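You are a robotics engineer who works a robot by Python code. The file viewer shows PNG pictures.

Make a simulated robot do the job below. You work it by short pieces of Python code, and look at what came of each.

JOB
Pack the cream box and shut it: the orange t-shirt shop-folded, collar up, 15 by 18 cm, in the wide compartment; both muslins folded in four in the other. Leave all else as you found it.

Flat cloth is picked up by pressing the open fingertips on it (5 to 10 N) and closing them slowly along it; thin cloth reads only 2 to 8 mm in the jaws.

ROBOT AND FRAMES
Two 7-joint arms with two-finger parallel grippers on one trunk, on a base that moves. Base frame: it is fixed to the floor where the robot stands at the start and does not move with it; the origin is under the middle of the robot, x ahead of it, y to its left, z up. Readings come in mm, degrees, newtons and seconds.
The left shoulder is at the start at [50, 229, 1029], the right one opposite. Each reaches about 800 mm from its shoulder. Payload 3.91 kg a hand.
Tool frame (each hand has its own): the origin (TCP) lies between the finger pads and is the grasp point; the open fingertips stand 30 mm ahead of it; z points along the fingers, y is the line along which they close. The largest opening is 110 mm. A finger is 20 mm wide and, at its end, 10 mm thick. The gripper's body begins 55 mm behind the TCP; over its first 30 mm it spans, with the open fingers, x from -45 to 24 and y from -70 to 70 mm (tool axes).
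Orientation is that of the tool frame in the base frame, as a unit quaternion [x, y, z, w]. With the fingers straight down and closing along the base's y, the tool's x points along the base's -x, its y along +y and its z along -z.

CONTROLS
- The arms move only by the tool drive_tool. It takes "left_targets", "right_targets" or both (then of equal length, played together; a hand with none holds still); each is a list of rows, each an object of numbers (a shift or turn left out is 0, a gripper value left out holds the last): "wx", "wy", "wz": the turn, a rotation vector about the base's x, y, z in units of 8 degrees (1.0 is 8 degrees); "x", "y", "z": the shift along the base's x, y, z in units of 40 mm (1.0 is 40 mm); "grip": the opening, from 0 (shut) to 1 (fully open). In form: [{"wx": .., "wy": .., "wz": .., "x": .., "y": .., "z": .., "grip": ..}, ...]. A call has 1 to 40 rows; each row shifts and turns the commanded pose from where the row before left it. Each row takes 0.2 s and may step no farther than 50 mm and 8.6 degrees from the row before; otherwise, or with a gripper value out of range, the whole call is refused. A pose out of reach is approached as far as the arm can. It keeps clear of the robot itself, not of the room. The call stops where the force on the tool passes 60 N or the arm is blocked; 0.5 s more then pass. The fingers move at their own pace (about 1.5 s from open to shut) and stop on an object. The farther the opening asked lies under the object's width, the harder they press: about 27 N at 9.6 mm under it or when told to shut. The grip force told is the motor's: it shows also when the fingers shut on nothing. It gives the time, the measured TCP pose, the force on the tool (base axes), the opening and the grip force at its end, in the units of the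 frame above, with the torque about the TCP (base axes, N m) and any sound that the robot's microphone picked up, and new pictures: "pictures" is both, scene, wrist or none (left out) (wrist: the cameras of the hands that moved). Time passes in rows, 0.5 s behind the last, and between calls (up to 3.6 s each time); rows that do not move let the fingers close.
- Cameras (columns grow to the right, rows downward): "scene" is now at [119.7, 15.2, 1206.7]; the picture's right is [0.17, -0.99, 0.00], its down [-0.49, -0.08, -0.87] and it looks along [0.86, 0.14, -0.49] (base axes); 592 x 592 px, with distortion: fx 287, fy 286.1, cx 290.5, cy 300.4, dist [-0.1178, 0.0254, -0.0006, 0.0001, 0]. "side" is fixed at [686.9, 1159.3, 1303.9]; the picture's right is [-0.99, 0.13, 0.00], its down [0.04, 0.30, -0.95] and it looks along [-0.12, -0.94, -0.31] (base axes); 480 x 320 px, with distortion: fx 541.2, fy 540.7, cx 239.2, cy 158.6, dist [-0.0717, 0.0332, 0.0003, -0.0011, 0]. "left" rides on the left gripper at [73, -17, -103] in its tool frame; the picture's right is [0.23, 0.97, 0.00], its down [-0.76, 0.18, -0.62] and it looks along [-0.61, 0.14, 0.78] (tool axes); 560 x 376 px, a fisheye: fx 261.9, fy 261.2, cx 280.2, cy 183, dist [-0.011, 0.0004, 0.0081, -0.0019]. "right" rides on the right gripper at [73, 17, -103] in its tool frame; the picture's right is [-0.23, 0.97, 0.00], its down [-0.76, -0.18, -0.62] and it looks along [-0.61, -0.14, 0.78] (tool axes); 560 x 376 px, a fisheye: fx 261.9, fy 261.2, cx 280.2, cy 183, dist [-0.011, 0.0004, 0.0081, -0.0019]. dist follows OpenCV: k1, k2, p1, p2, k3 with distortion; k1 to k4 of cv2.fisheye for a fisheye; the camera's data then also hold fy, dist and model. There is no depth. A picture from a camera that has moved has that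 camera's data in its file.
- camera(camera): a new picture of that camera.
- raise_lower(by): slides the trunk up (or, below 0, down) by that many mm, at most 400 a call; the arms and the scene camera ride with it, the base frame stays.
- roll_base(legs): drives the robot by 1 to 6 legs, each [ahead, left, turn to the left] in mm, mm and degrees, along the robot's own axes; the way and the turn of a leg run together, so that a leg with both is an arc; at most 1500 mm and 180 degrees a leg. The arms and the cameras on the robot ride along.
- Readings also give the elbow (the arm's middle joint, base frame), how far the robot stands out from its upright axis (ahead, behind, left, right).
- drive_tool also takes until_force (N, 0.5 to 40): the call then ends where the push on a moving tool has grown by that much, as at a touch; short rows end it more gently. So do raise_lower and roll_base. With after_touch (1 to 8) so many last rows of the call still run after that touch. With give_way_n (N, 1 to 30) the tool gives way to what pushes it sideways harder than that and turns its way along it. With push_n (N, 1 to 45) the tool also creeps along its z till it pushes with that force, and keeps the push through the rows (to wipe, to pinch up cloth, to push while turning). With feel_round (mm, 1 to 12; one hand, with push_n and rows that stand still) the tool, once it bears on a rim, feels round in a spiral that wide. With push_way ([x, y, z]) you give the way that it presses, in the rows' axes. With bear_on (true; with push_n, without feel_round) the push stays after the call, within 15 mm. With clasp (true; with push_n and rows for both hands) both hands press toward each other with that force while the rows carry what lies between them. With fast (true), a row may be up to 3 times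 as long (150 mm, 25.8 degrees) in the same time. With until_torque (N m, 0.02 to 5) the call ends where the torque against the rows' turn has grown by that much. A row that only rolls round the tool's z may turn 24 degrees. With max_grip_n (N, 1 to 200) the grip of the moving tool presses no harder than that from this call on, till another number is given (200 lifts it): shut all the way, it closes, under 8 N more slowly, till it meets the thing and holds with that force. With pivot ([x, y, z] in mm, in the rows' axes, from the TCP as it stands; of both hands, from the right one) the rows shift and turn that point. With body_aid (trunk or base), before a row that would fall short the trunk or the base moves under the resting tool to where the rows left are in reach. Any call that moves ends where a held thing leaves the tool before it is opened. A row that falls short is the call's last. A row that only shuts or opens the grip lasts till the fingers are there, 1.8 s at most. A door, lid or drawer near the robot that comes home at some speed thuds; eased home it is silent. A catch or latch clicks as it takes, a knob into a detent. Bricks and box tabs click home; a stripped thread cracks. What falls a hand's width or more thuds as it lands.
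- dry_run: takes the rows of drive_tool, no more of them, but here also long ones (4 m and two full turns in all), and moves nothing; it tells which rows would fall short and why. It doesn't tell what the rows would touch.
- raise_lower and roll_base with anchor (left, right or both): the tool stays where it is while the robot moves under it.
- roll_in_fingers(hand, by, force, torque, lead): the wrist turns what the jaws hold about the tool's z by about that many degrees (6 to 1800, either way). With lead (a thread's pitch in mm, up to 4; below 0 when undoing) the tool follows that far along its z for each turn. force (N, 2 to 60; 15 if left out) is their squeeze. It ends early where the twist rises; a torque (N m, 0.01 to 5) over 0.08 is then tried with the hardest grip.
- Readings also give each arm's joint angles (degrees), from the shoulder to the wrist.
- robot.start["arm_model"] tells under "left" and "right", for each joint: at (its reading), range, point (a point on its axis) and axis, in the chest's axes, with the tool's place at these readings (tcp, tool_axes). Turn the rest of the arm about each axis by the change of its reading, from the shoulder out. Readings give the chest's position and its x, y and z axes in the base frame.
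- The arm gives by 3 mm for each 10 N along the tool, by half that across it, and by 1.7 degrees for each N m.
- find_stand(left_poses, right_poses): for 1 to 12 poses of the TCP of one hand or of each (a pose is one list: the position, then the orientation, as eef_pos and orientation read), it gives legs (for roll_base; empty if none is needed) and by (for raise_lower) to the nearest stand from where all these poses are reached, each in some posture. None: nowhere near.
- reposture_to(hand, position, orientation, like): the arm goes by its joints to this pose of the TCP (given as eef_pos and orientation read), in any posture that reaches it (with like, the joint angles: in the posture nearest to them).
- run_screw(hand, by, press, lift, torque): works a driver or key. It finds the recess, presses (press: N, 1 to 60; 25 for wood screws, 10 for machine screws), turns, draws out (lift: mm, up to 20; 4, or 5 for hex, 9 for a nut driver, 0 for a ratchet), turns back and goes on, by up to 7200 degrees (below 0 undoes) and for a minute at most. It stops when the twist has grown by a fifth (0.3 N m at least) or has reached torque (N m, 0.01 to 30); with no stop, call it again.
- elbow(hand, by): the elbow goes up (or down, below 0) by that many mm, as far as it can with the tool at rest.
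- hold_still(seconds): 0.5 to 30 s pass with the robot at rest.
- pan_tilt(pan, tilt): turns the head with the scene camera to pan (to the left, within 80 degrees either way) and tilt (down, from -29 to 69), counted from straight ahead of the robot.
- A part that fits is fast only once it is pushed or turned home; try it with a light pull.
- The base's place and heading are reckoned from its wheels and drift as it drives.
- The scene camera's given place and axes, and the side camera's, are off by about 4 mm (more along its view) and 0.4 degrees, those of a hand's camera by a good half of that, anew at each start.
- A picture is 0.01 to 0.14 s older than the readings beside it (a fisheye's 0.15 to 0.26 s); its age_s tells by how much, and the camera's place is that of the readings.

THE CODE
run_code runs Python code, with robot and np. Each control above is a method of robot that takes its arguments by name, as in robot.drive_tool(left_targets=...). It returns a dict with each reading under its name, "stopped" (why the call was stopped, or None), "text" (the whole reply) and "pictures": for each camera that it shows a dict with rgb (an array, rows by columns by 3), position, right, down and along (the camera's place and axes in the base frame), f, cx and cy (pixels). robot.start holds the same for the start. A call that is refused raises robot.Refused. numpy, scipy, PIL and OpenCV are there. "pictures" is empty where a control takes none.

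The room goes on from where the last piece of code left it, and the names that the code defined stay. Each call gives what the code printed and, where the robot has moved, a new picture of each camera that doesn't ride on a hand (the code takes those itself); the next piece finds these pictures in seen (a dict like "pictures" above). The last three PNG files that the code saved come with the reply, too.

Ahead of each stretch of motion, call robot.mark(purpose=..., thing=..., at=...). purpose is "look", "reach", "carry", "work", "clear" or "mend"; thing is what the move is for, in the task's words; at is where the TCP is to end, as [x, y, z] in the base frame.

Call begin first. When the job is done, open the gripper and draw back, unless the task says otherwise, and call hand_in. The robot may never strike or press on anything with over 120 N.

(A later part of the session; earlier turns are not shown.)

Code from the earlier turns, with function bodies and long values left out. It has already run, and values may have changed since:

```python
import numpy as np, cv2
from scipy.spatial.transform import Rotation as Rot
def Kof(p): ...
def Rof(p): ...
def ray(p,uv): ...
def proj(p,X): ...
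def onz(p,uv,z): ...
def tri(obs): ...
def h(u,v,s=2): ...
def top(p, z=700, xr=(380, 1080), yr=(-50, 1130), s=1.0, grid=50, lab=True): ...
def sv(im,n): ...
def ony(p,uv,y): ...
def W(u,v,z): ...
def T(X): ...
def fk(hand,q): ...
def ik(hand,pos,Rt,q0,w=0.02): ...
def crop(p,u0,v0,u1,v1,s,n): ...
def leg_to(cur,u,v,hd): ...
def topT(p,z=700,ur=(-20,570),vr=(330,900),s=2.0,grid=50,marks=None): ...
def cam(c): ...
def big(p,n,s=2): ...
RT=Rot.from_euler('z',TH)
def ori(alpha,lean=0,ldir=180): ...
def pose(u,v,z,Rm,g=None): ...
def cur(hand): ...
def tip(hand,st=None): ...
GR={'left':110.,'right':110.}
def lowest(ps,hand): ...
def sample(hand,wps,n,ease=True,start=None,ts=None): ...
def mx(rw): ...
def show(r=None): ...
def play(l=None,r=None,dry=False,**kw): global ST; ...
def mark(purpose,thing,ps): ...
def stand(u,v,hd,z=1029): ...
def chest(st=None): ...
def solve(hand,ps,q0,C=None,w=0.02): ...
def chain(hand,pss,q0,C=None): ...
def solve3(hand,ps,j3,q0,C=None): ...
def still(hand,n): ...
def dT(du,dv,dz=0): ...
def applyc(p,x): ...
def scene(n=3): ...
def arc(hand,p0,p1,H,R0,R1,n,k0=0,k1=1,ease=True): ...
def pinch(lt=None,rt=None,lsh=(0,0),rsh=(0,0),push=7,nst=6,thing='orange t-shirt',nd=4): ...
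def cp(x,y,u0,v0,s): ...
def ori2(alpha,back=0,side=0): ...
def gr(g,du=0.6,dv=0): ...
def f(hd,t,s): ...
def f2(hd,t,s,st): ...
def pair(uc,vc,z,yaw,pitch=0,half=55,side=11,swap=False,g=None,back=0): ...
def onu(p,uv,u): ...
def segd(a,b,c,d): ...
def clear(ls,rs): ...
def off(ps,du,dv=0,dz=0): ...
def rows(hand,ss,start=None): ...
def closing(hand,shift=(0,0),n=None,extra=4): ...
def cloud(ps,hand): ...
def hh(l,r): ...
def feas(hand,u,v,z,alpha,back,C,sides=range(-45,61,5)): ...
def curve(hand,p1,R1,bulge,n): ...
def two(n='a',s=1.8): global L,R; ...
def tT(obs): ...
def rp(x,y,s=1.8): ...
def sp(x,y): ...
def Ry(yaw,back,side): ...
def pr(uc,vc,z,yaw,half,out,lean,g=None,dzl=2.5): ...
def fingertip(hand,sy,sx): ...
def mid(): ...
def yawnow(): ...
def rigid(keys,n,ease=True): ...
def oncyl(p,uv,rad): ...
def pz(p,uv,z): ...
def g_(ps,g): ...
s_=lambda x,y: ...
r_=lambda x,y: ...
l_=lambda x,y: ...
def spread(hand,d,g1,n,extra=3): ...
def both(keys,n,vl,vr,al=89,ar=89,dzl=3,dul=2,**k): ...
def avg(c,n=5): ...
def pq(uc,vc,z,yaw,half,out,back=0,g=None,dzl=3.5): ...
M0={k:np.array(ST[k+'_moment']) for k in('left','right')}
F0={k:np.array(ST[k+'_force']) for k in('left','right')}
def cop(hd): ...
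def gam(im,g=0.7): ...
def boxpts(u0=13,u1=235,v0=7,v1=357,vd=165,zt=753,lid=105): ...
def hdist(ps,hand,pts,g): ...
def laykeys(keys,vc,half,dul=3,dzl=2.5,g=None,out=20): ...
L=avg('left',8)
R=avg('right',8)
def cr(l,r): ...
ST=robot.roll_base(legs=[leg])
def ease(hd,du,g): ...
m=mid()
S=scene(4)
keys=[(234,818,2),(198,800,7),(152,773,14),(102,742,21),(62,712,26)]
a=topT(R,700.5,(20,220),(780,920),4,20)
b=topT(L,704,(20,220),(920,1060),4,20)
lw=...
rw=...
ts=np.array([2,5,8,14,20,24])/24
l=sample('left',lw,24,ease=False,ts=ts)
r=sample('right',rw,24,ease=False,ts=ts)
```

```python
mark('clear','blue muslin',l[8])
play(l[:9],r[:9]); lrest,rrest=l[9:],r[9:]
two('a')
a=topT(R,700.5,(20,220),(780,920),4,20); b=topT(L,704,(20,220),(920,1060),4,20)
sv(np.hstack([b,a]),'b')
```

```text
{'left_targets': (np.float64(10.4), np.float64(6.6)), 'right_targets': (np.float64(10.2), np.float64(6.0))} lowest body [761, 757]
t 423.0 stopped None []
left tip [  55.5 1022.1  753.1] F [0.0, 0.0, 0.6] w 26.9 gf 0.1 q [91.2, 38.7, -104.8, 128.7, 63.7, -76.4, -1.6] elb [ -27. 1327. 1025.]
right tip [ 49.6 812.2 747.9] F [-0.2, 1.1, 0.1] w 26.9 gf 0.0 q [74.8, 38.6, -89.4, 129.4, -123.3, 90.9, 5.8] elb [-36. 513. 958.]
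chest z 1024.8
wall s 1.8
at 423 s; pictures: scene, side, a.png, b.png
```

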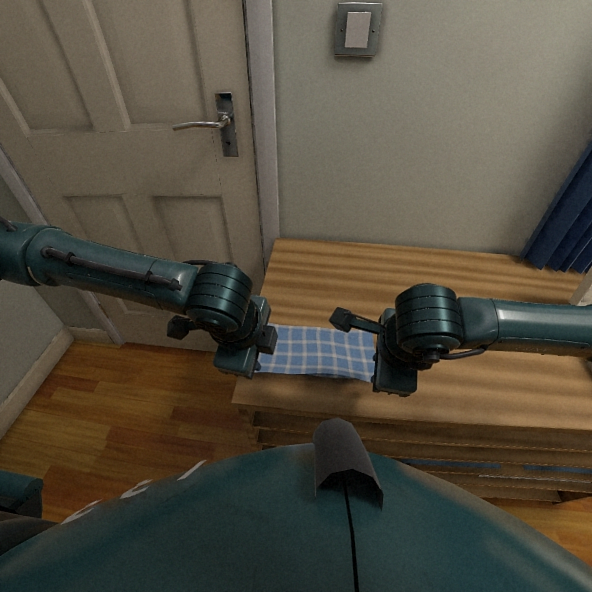

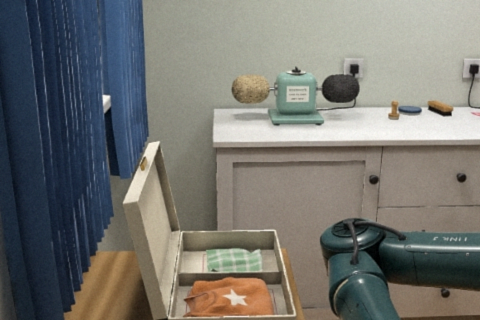

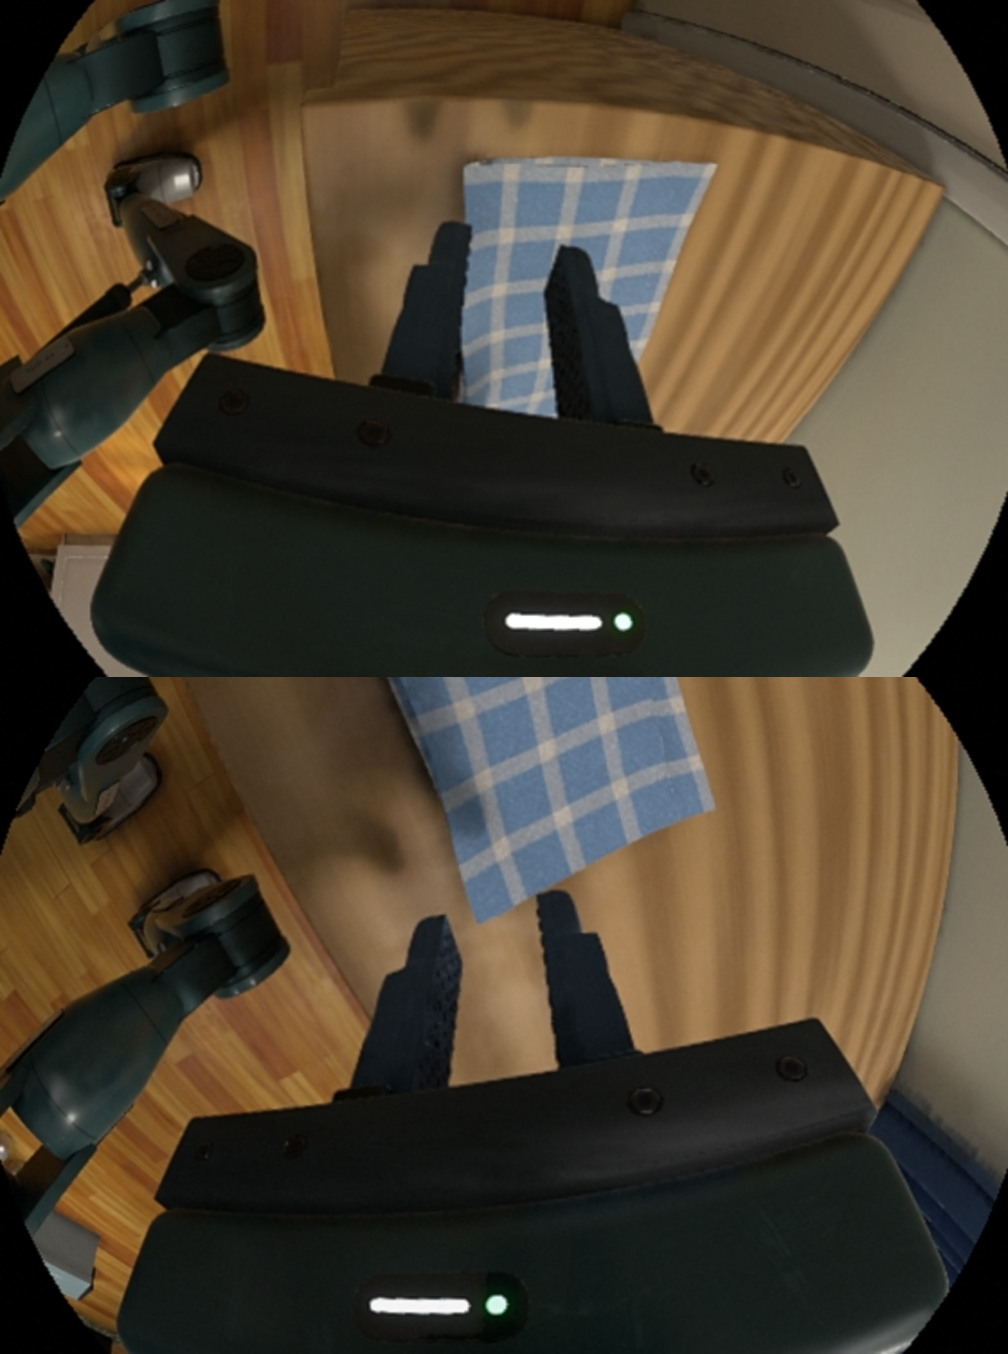

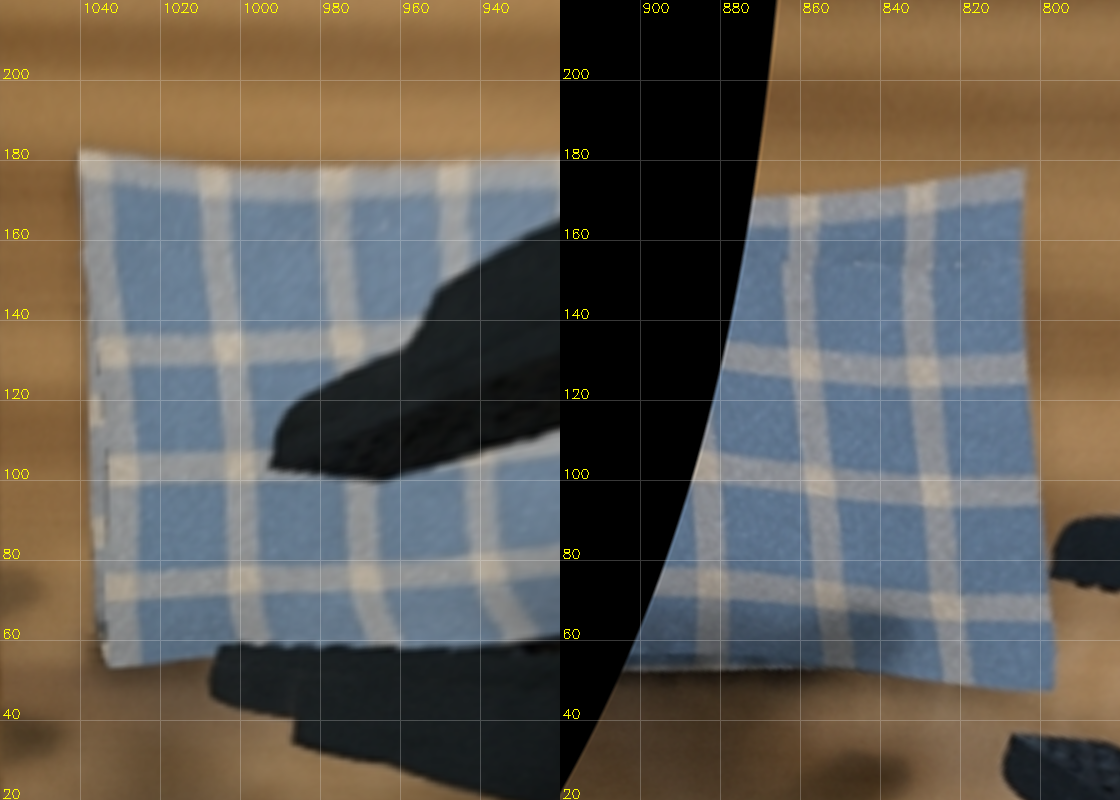

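```python
lw=[pose(112,1003,772,Ry(-35,8,8),33),pose(155,950,765,Ry(-72,2,17),40),pose(163,919,745,Ry(-90,0.5,20),40)]
rw=[pose(45,835,768,Ry(-35,8,-8),33),pose(57,890,761,Ry(-72,2,-17),40),pose(66,919,741,Ry(-90,0,-20),40)]
l=sample('left',lw,19); r=sample('right',rw,19)
print([round(hh(a,b)) for a,b in zip(l,r)], mx(rows('left',l)),mx(rows('right',r)))
mark('reach','blue muslin',l[-1])
play(l,r)
two('a'); L=avg('left',6); R=avg('right',6)
a=topT(R,700,(30,210),(780,1060),4,20); b=topT(L,703.5,(30,210),(780,1060),4,20)
sv(np.vstack([b,a]),'b')
```

```text
[52, 53, 53, 52, 51, 50, 48, 47, 43, 37, 31, 26, 24, 23, 23, 22, 22, 23, 24] (np.float64(15.4), np.float64(7.6)) (np.float64(11.3), np.float64(7.2))
{'left_targets': (np.float64(15.4), np.float64(7.6)), 'right_targets': (np.float64(11.3), np.float64(7.2))} lowest body [815, 805]
t 427.3 stopped None []
left tip [162.7 918.9 744.3] F [0.0, -0.2, 0.2] w 38.9 gf 0.0 q [84.5, 0.7, -95.9, 49.5, 104.7, -94.6, -131.3] elb [  28. 1131.  994.]
right tip [ 65.7 919.  741.3] F [-0.4, 0.6, 0.5] w 38.9 gf 0.1 q [64.7, 16.4, -81.3, 114.5, -132.2, 101.3, 90.3] elb [ -7. 622. 900.]
chest z 1026.2
wall s 1.2
at 427 s; pictures: scene, side, a.png, b.png
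```

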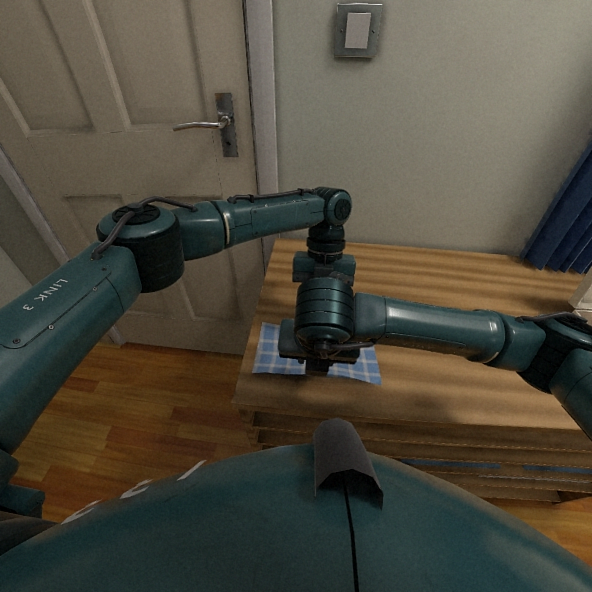

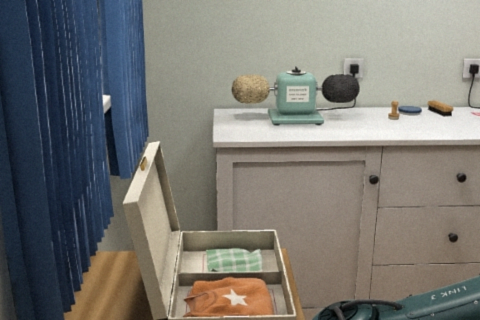

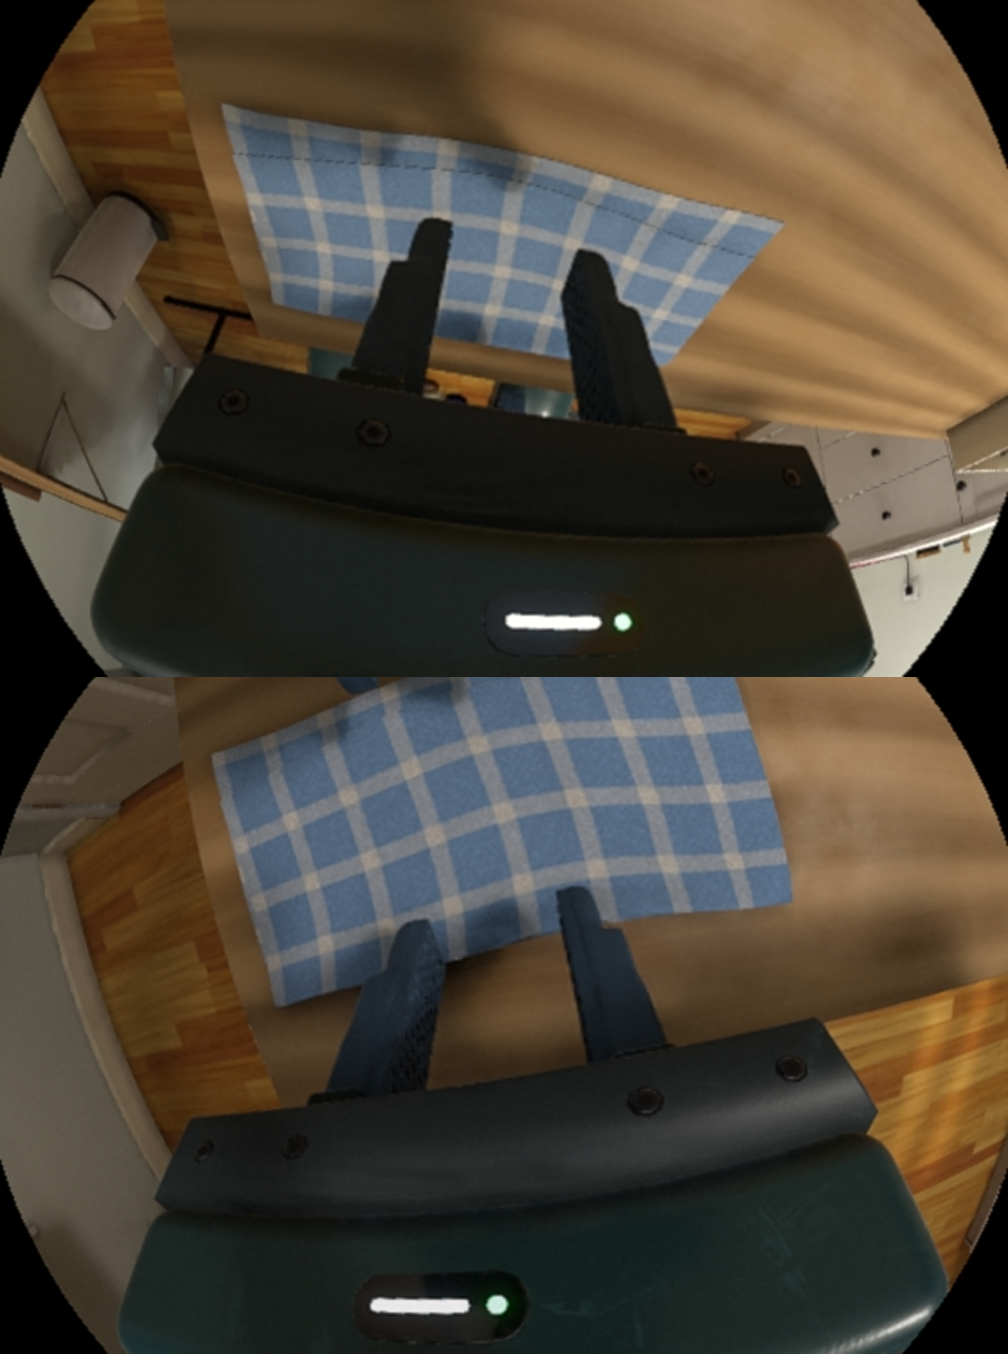

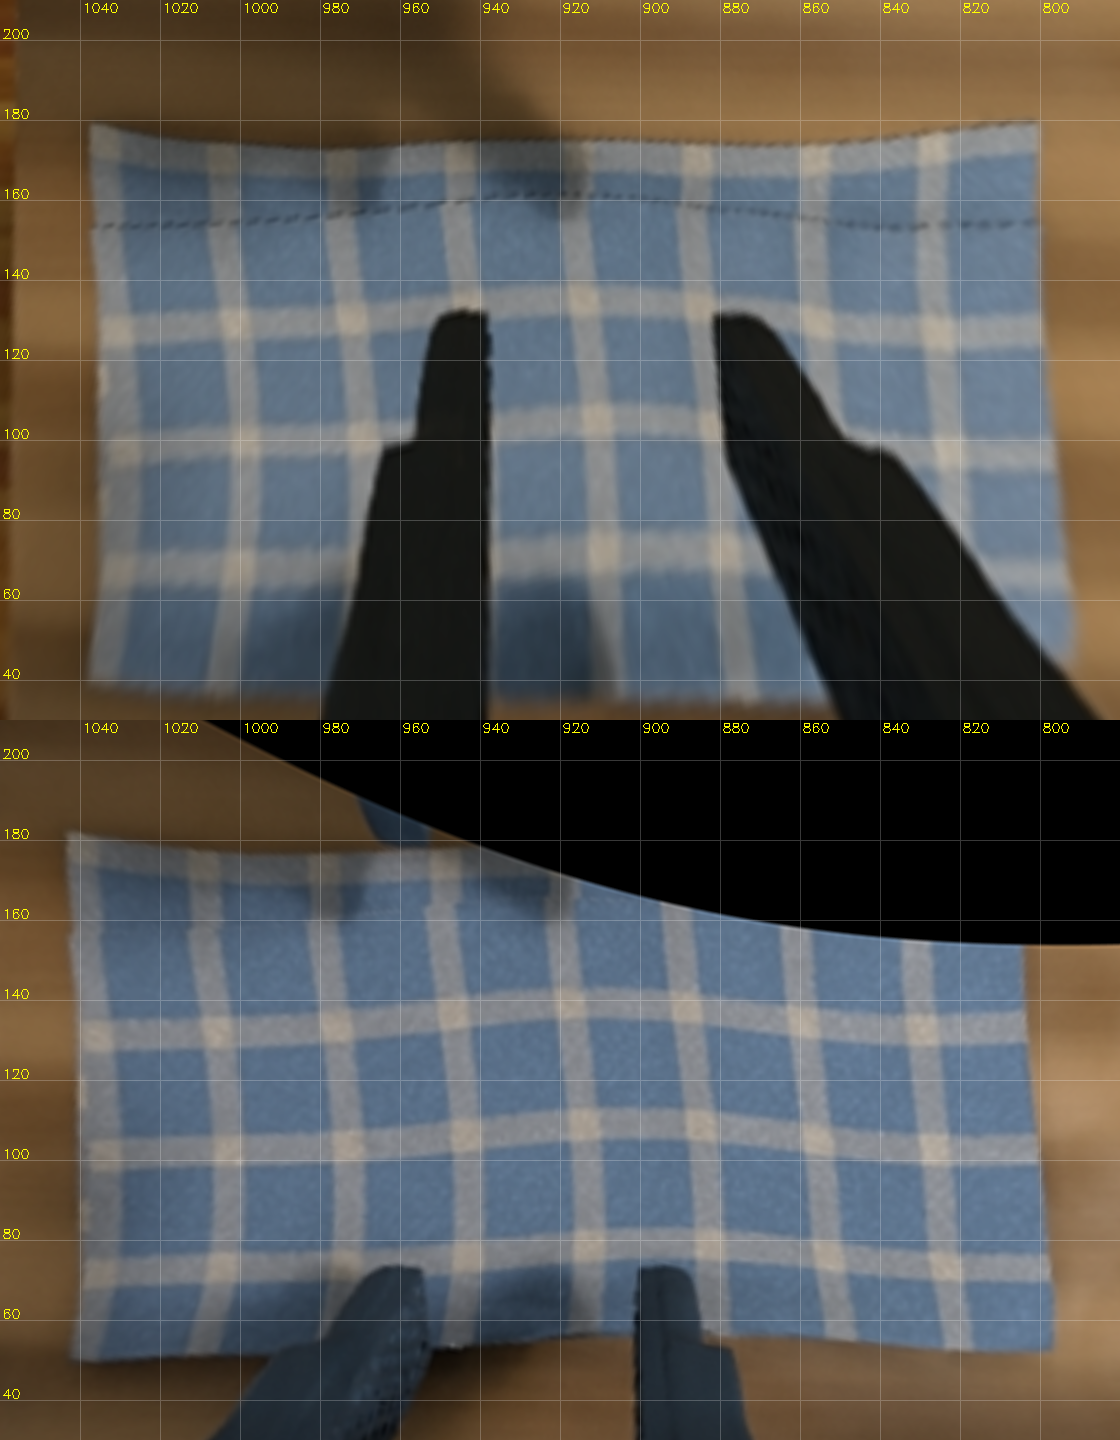

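```python
lt=pose(157.5,921.5,711,Ry(-90,0.2,20),43); rt=pose(68.5,921.5,708.5,Ry(-90,0,-20),43)
print('hh',hh(lt,rt))
GR['left']=GR['right']=38.9
l=sample('left',[lt],4); r=sample('right',[rt],4)
l=[g_(p,43) for p in l]; r=[g_(p,43) for p in r]
mark('reach','blue muslin',lt)
play(l,r)
for hd in('left','right'):
    M0[hd]=np.array(ST[hd+'_moment']); F0[hd]=np.array(ST[hd+'_force'])
mark('work','blue muslin',off(lt,0,0,-6))
play(still('left',5),still('right',5),push_n=8,push_way=[0,0,-1])
cop('left');cop('right')
two('a')
sv(np.vstack([topT(L,703,(120,200),(855,985),6,10),topT(R,700,(40,120),(855,985),6,10)]),'b')
```

```text
hh 16.53873990015667
{'left_targets': (np.float64(11.7), np.float64(0.1)), 'right_targets': (np.float64(11.4), np.float64(0.1))} lowest body [782, 773]
t 428.5 stopped None []
left tip [158.1 921.5 710.8] F [0.3, 0.0, 0.0] w 42.9 gf 0.1 q [82.1, 0.4, -99.0, 48.5, 105.3, -91.2, -132.6] elb [  26. 1130.  980.]
right tip [ 68.4 922.  708.4] F [-0.3, 1.2, 0.9] w 42.9 gf 0.2 q [62.2, 16.4, -84.3, 111.7, -136.0, 97.4, 89.7] elb [-13. 622. 886.]
chest z 1025.7
wall s 0.6
{'left_targets': (np.float64(0.0), np.float64(0.0)), 'right_targets': (np.float64(0.0), np.float64(0.0))} lowest body [782, 773]
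t 429.6 stopped None []
left tip [158.2 921.5 705.4] F [-1.0, 1.4, 8.8] w 42.9 gf 0.1 q [81.4, 0.0, -99.0, 47.4, 104.8, -91.0, -133.3] elb [  25. 1128.  976.]
right tip [ 68.5 922.3 702.9] F [-0.4, 0.2, 8.8] w 43.0 gf 0.0 q [61.6, 16.3, -84.9, 111.2, -137.0, 96.8, 89.7] elb [-15. 622. 883.]
chest z 1025.8
wall s 1.0
left F [-1.3  1.4  8.8] M [ 0.    0.04 -0.01] centre of pressure along tool y 4.7 tilt y 0.38
right F [-0.1 -1.   7.9] M [-0.17  0.06 -0.01] centre of pressure along tool y 18.6 tilt y -0.14
at 430 s; pictures: scene, side, a.png, b.png
```

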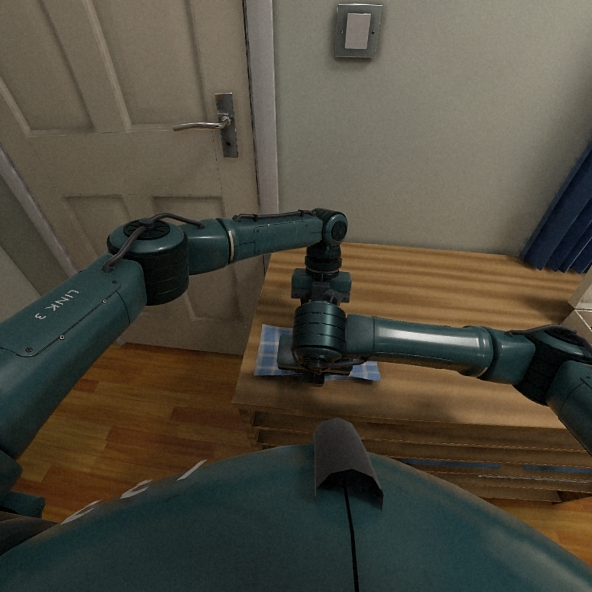

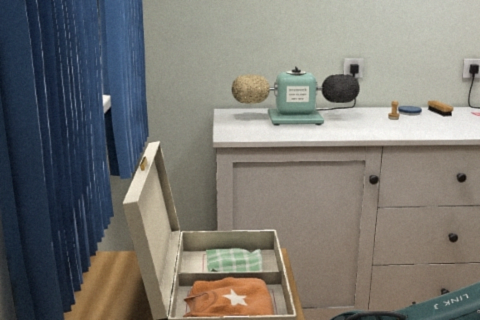

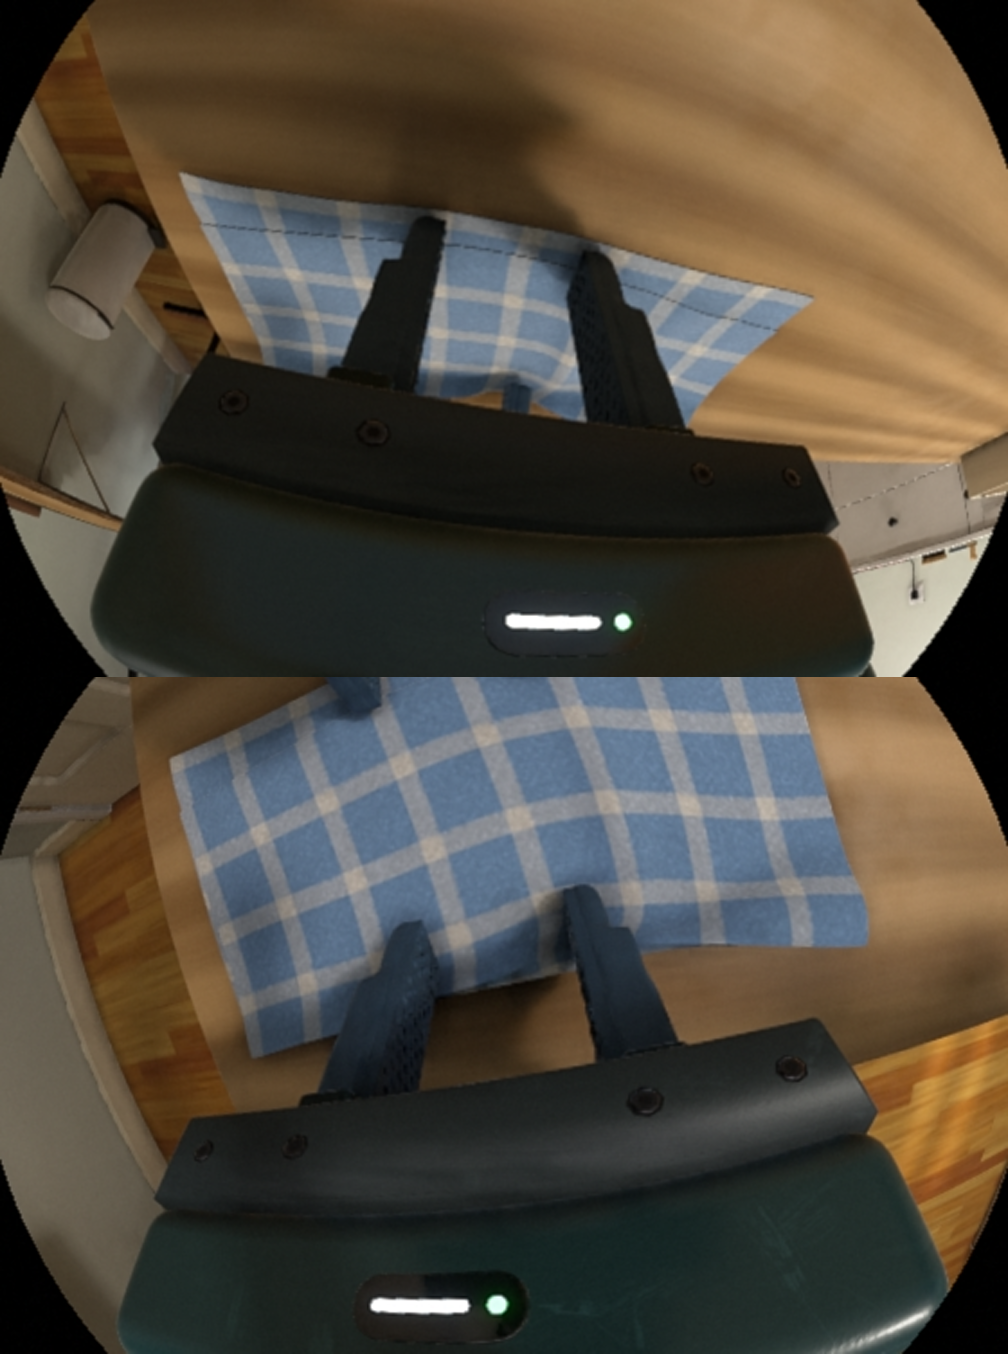

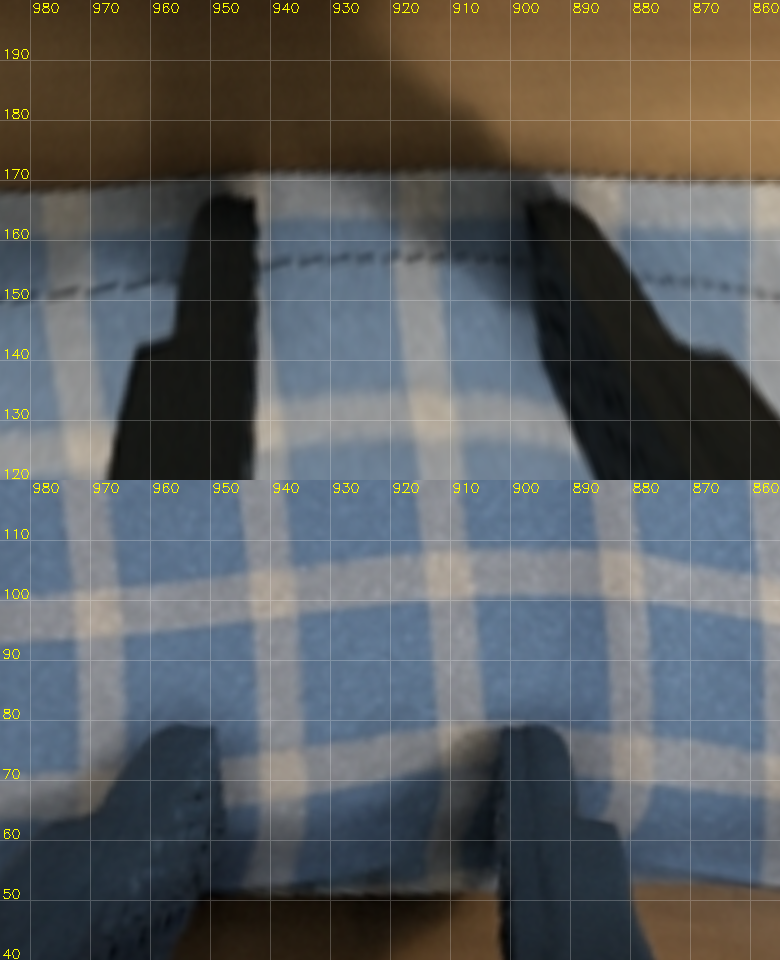

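```python
c=cur('left')
l=[(c[0]+dT(0,0,7),c[1],None),(c[0]+dT(-2.5,0,8),c[1],None),(c[0]+dT(-5,0,7),c[1],None)]
mark('mend','blue muslin',l[-1])
play(l,None)
t0=tip('right'); Rr=RT*Rot.from_euler('x',-0.3,degrees=True)*RT.inv()*cur('right')[1]
mark('work','blue muslin',off(l[-1],0,0,-7))
play(still('left',4),[pose(*t0,Rr)]*4,push_n=8,push_way=[0,0,-1])
cop('left');cop('right')
two('a')
sv(np.vstack([topT(L,703,(120,200),(855,985),6,10),topT(R,700,(40,120),(855,985),6,10)]),'b')
```

```text
{'left_targets': (np.float64(7.0), np.float64(0.0))} lowest body [784]
t 430.5 stopped None []
left tip [152.9 921.2 708.2] F [0.3, 0.0, 0.2] w 42.9 gf 0.1 q [81.7, 1.3, -98.7, 50.6, 104.6, -90.8, -131.4] elb [  25. 1135.  978.]
right tip [ 68.6 922.4 702.8] F [-1.5, -0.3, 9.2] w 43.0 gf 0.1 q [61.7, 16.2, -85.0, 111.3, -137.2, 97.0, 89.9] elb [-15. 623. 883.]
chest z 1025.5
wall s 0.9
{'left_targets': (np.float64(0.0), np.float64(0.0)), 'right_targets': (np.float64(0.1), np.float64(0.3))} lowest body [779, 766]
t 431.6 stopped None []
left tip [152.8 921.6 705.4] F [-0.7, 1.5, 8.3] w 42.9 gf 0.1 q [81.3, 1.1, -98.6, 50.1, 104.4, -90.8, -131.7] elb [  25. 1134.  976.]
right tip [ 68.4 922.5 702.9] F [-0.6, -0.4, 8.4] w 42.9 gf 0.1 q [61.8, 15.9, -85.1, 111.0, -137.0, 97.3, 89.7] elb [-14. 624. 884.]
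chest z 1025.6
wall s 1.1
left F [-1.   1.5  8.3] M [0.01 0.03 0.  ] centre of pressure along tool y 4.6 tilt y 0.36
right F [-0.3 -1.6  7.5] M [ 0.13 -0.01  0.01] centre of pressure along tool y -24.9 tilt y 0.46
at 432 s; pictures: scene, side, a.png, b.png
```

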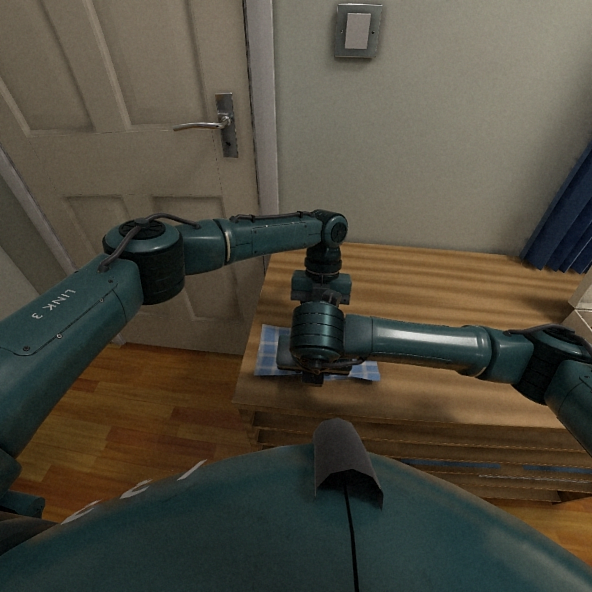

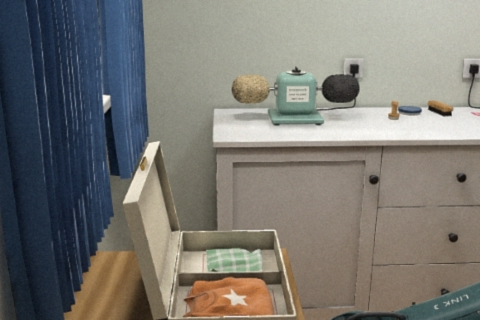

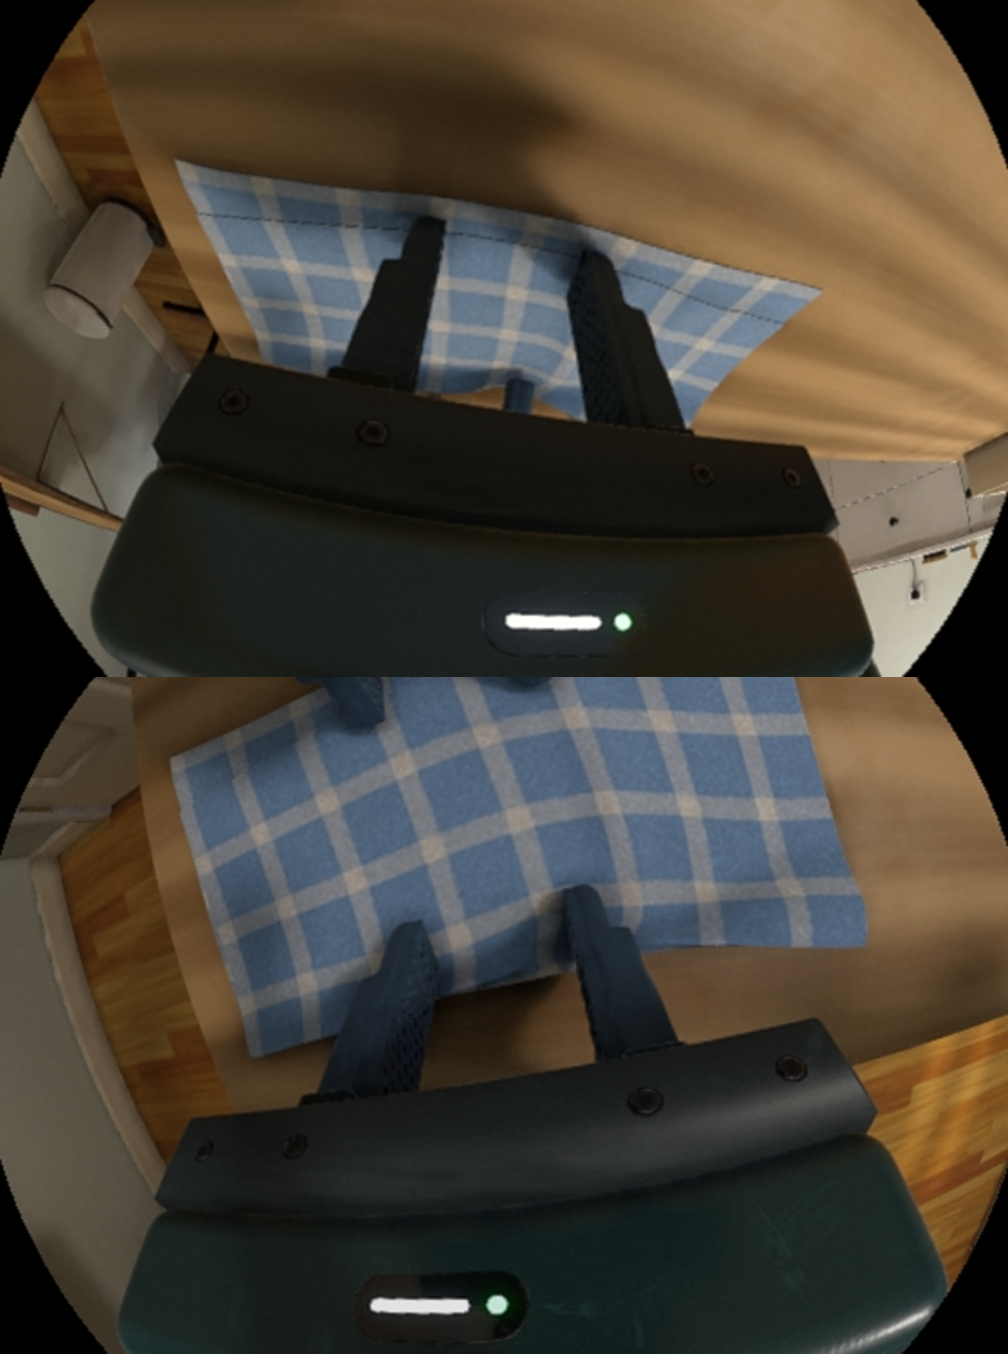

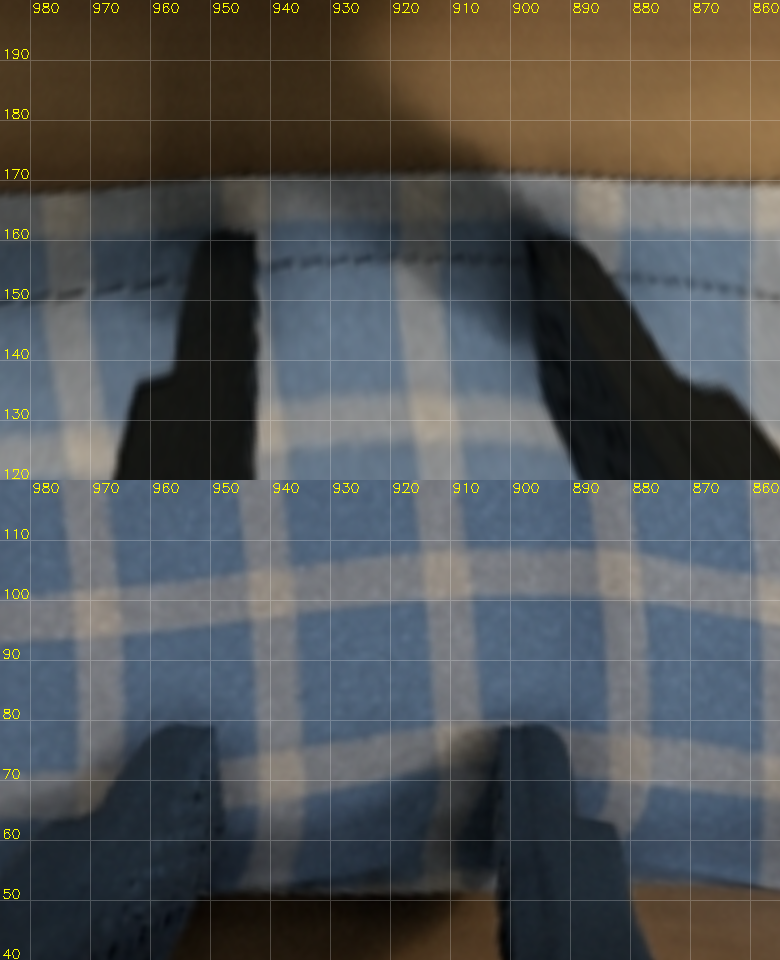

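```python
t0=tip('right'); Rr=RT*Rot.from_euler('x',0.28,degrees=True)*RT.inv()*cur('right')[1]
p0=pose(*t0,Rr,43)
r=[p0]+[(p0[0]+dT(0,-17.5*(i+1)/10),Rr,43*(1-(i+1)/10)) for i in range(10)]; r+=[r[-1]]*5
l=still('left',1)+closing('left',(0,-17.5),10,5)
mark('work','blue muslin',l[-1])
play(l,r,push_n=8,push_way=[0,0,-1])
two('a'); L=avg('left',8); R=avg('right',5)
im=gam(L['rgb'][95:175,230:350],0.55)
sv(cv2.resize(im,None,fx=8,fy=8,interpolation=cv2.INTER_CUBIC),'c')
a=topT(R,700,(30,210),(780,1060),4,20); b=topT(L,703.5,(30,210),(780,1060),4,20)
sv(np.vstack([b,a]),'b')
```

```text
{'left_targets': (np.float64(1.8), np.float64(0.0)), 'right_targets': (np.float64(1.8), np.float64(0.3))} lowest body [777, 767]
t 435.0 stopped None []
left tip [152.4 905.  705.6] F [-1.3, 1.8, 8.9] w 2.2 gf 26.8 q [80.9, -2.0, -98.1, 46.9, 104.0, -91.1, -131.6] elb [  24. 1118.  974.]
right tip [ 68.4 906.3 702.9] F [1.5, 2.6, 7.7] w 7.8 gf 9.1 q [61.5, 19.5, -84.8, 113.8, -137.2, 96.2, 89.0] elb [-18. 606. 885.]
chest z 1025.5
wall s 4.8
at 435 s; pictures: scene, side, a.png, c.png, b.png
```

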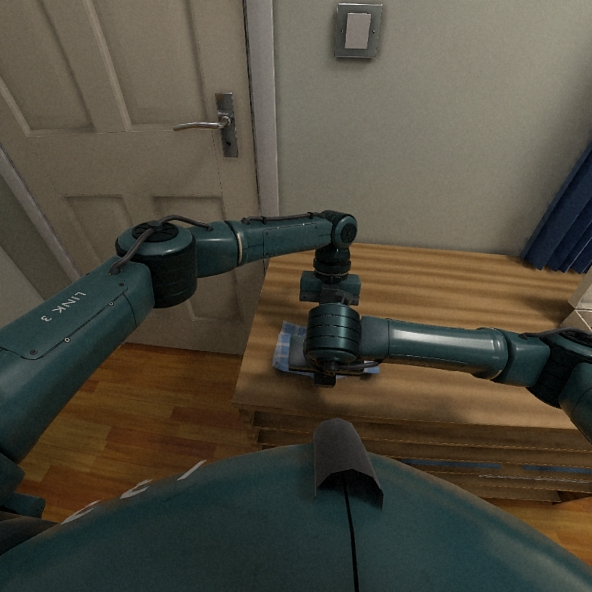

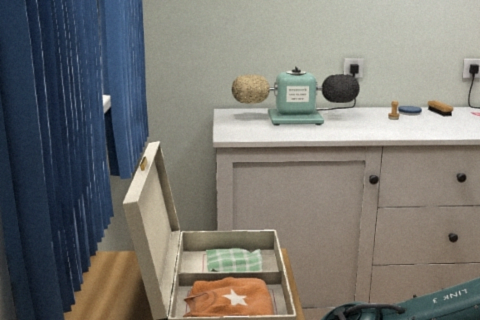

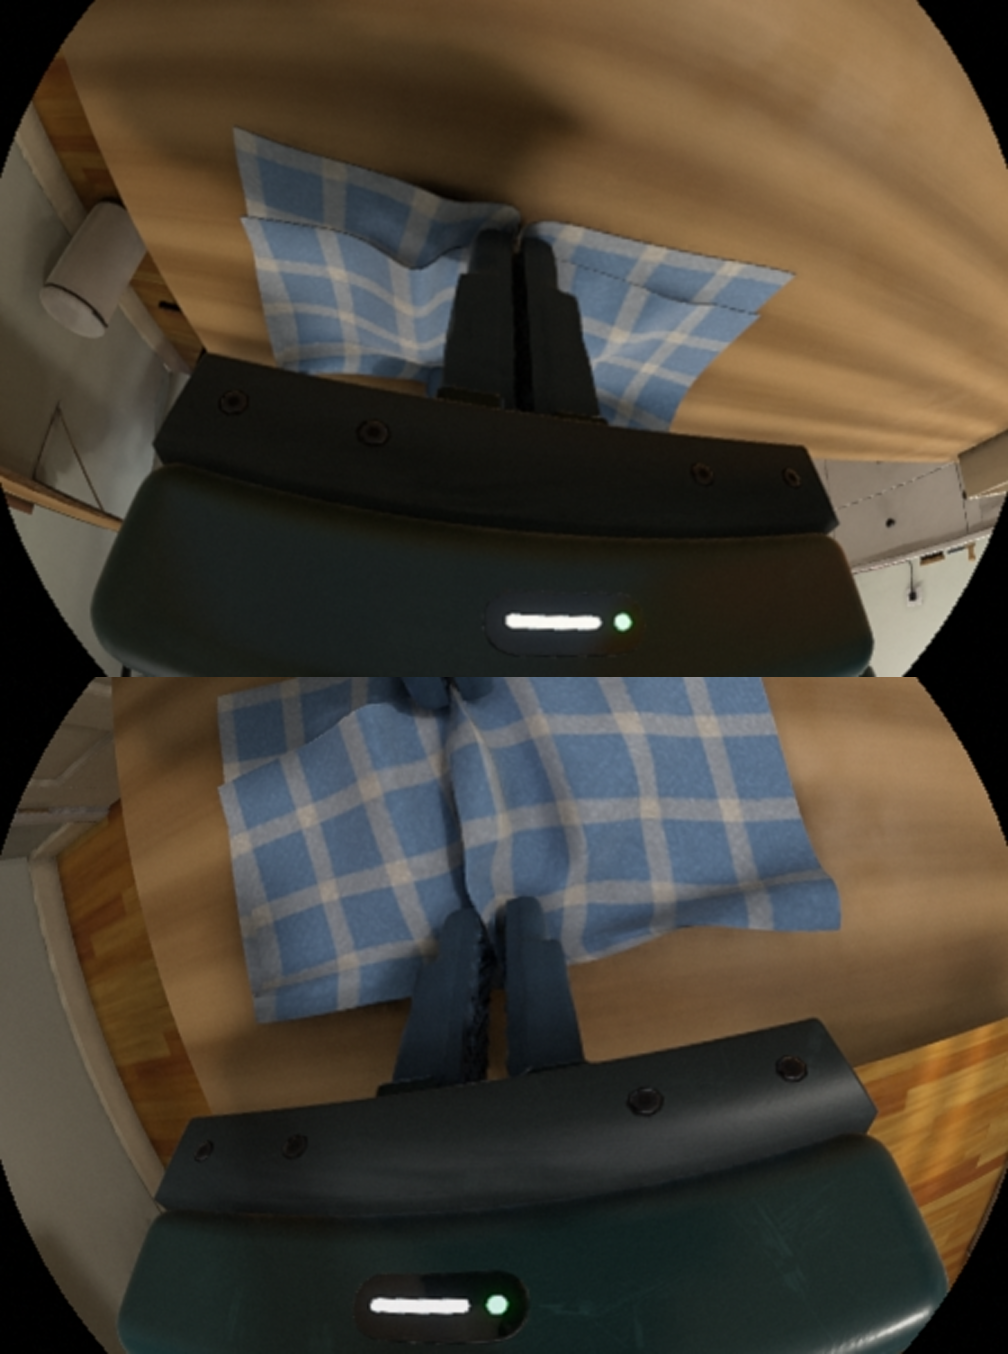

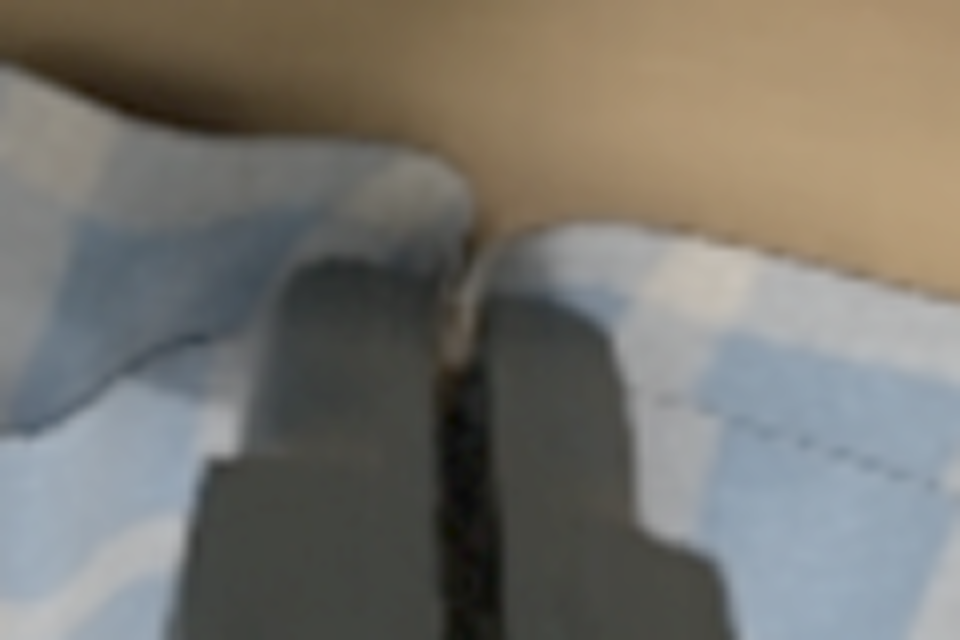

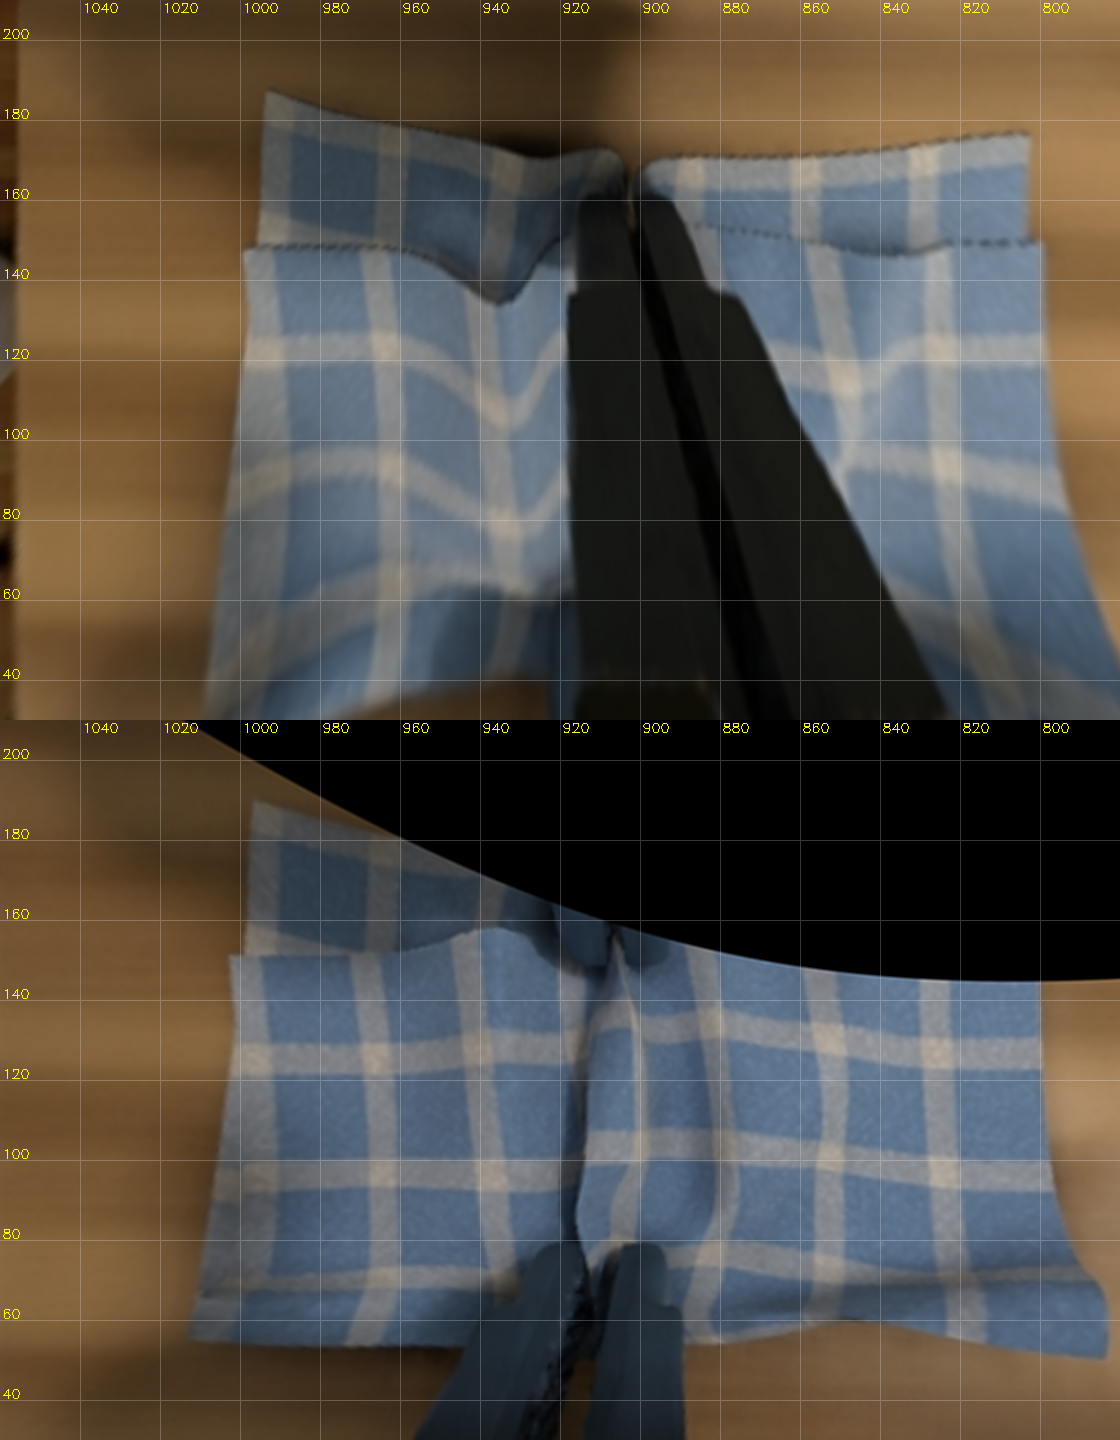

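```python
m=mid(); print(m)
l,r=rigid([(m[0],m[1],850,0,0)],10)
l=[g_(cur('left'),0)]+[g_(off(p,0.15*(i+1),0),0) for i,p in enumerate(l)]; r=[g_(off(cur('right'),0,0,1),0)]+[g_(off(p,0,0,1),0) for p in r]
GR['left']=GR['right']=5
mark('work','blue muslin',l[-1])
play(l,r)
two('a'); L=avg('left',6); R=avg('right',6); S=scene(5)
a=cv2.resize(gam(L['rgb'][20:160,215:345]),None,fx=5,fy=5,interpolation=cv2.INTER_CUBIC)
b=cv2.resize(gam(R['rgb'][0:140,215:345]),None,fx=5,fy=5,interpolation=cv2.INTER_CUBIC)
sv(np.hstack([a,b]),'b')
sv(cv2.resize(gam(S['rgb'][295:385,275:365]),None,fx=8,fy=8,interpolation=cv2.INTER_CUBIC),'c')
```

```text
[110.38452249 905.65678588 704.28131558]
{'left_targets': (np.float64(22.8), np.float64(0.0)), 'right_targets': (np.float64(22.8), np.float64(0.0))} lowest body [777, 767]
t 437.7 stopped None []
left tip [153.1 904.9 846.8] F [-0.4, 0.2, 0.0] w 2.2 gf 27.2 q [93.2, 0.2, -91.2, 52.1, 109.5, -103.1, -126.1] elb [  29. 1130. 1047.]
right tip [ 68.  904.4 845.7] F [0.1, 0.5, 0.5] w 2.2 gf 27.0 q [86.1, 19.0, -82.0, 118.1, -110.5, 100.3, 95.3] elb [  17.  608. 1012.]
chest z 1030.1
wall s 4.2
at 439 s; pictures: scene, side, a.png, b.png, c.png
```

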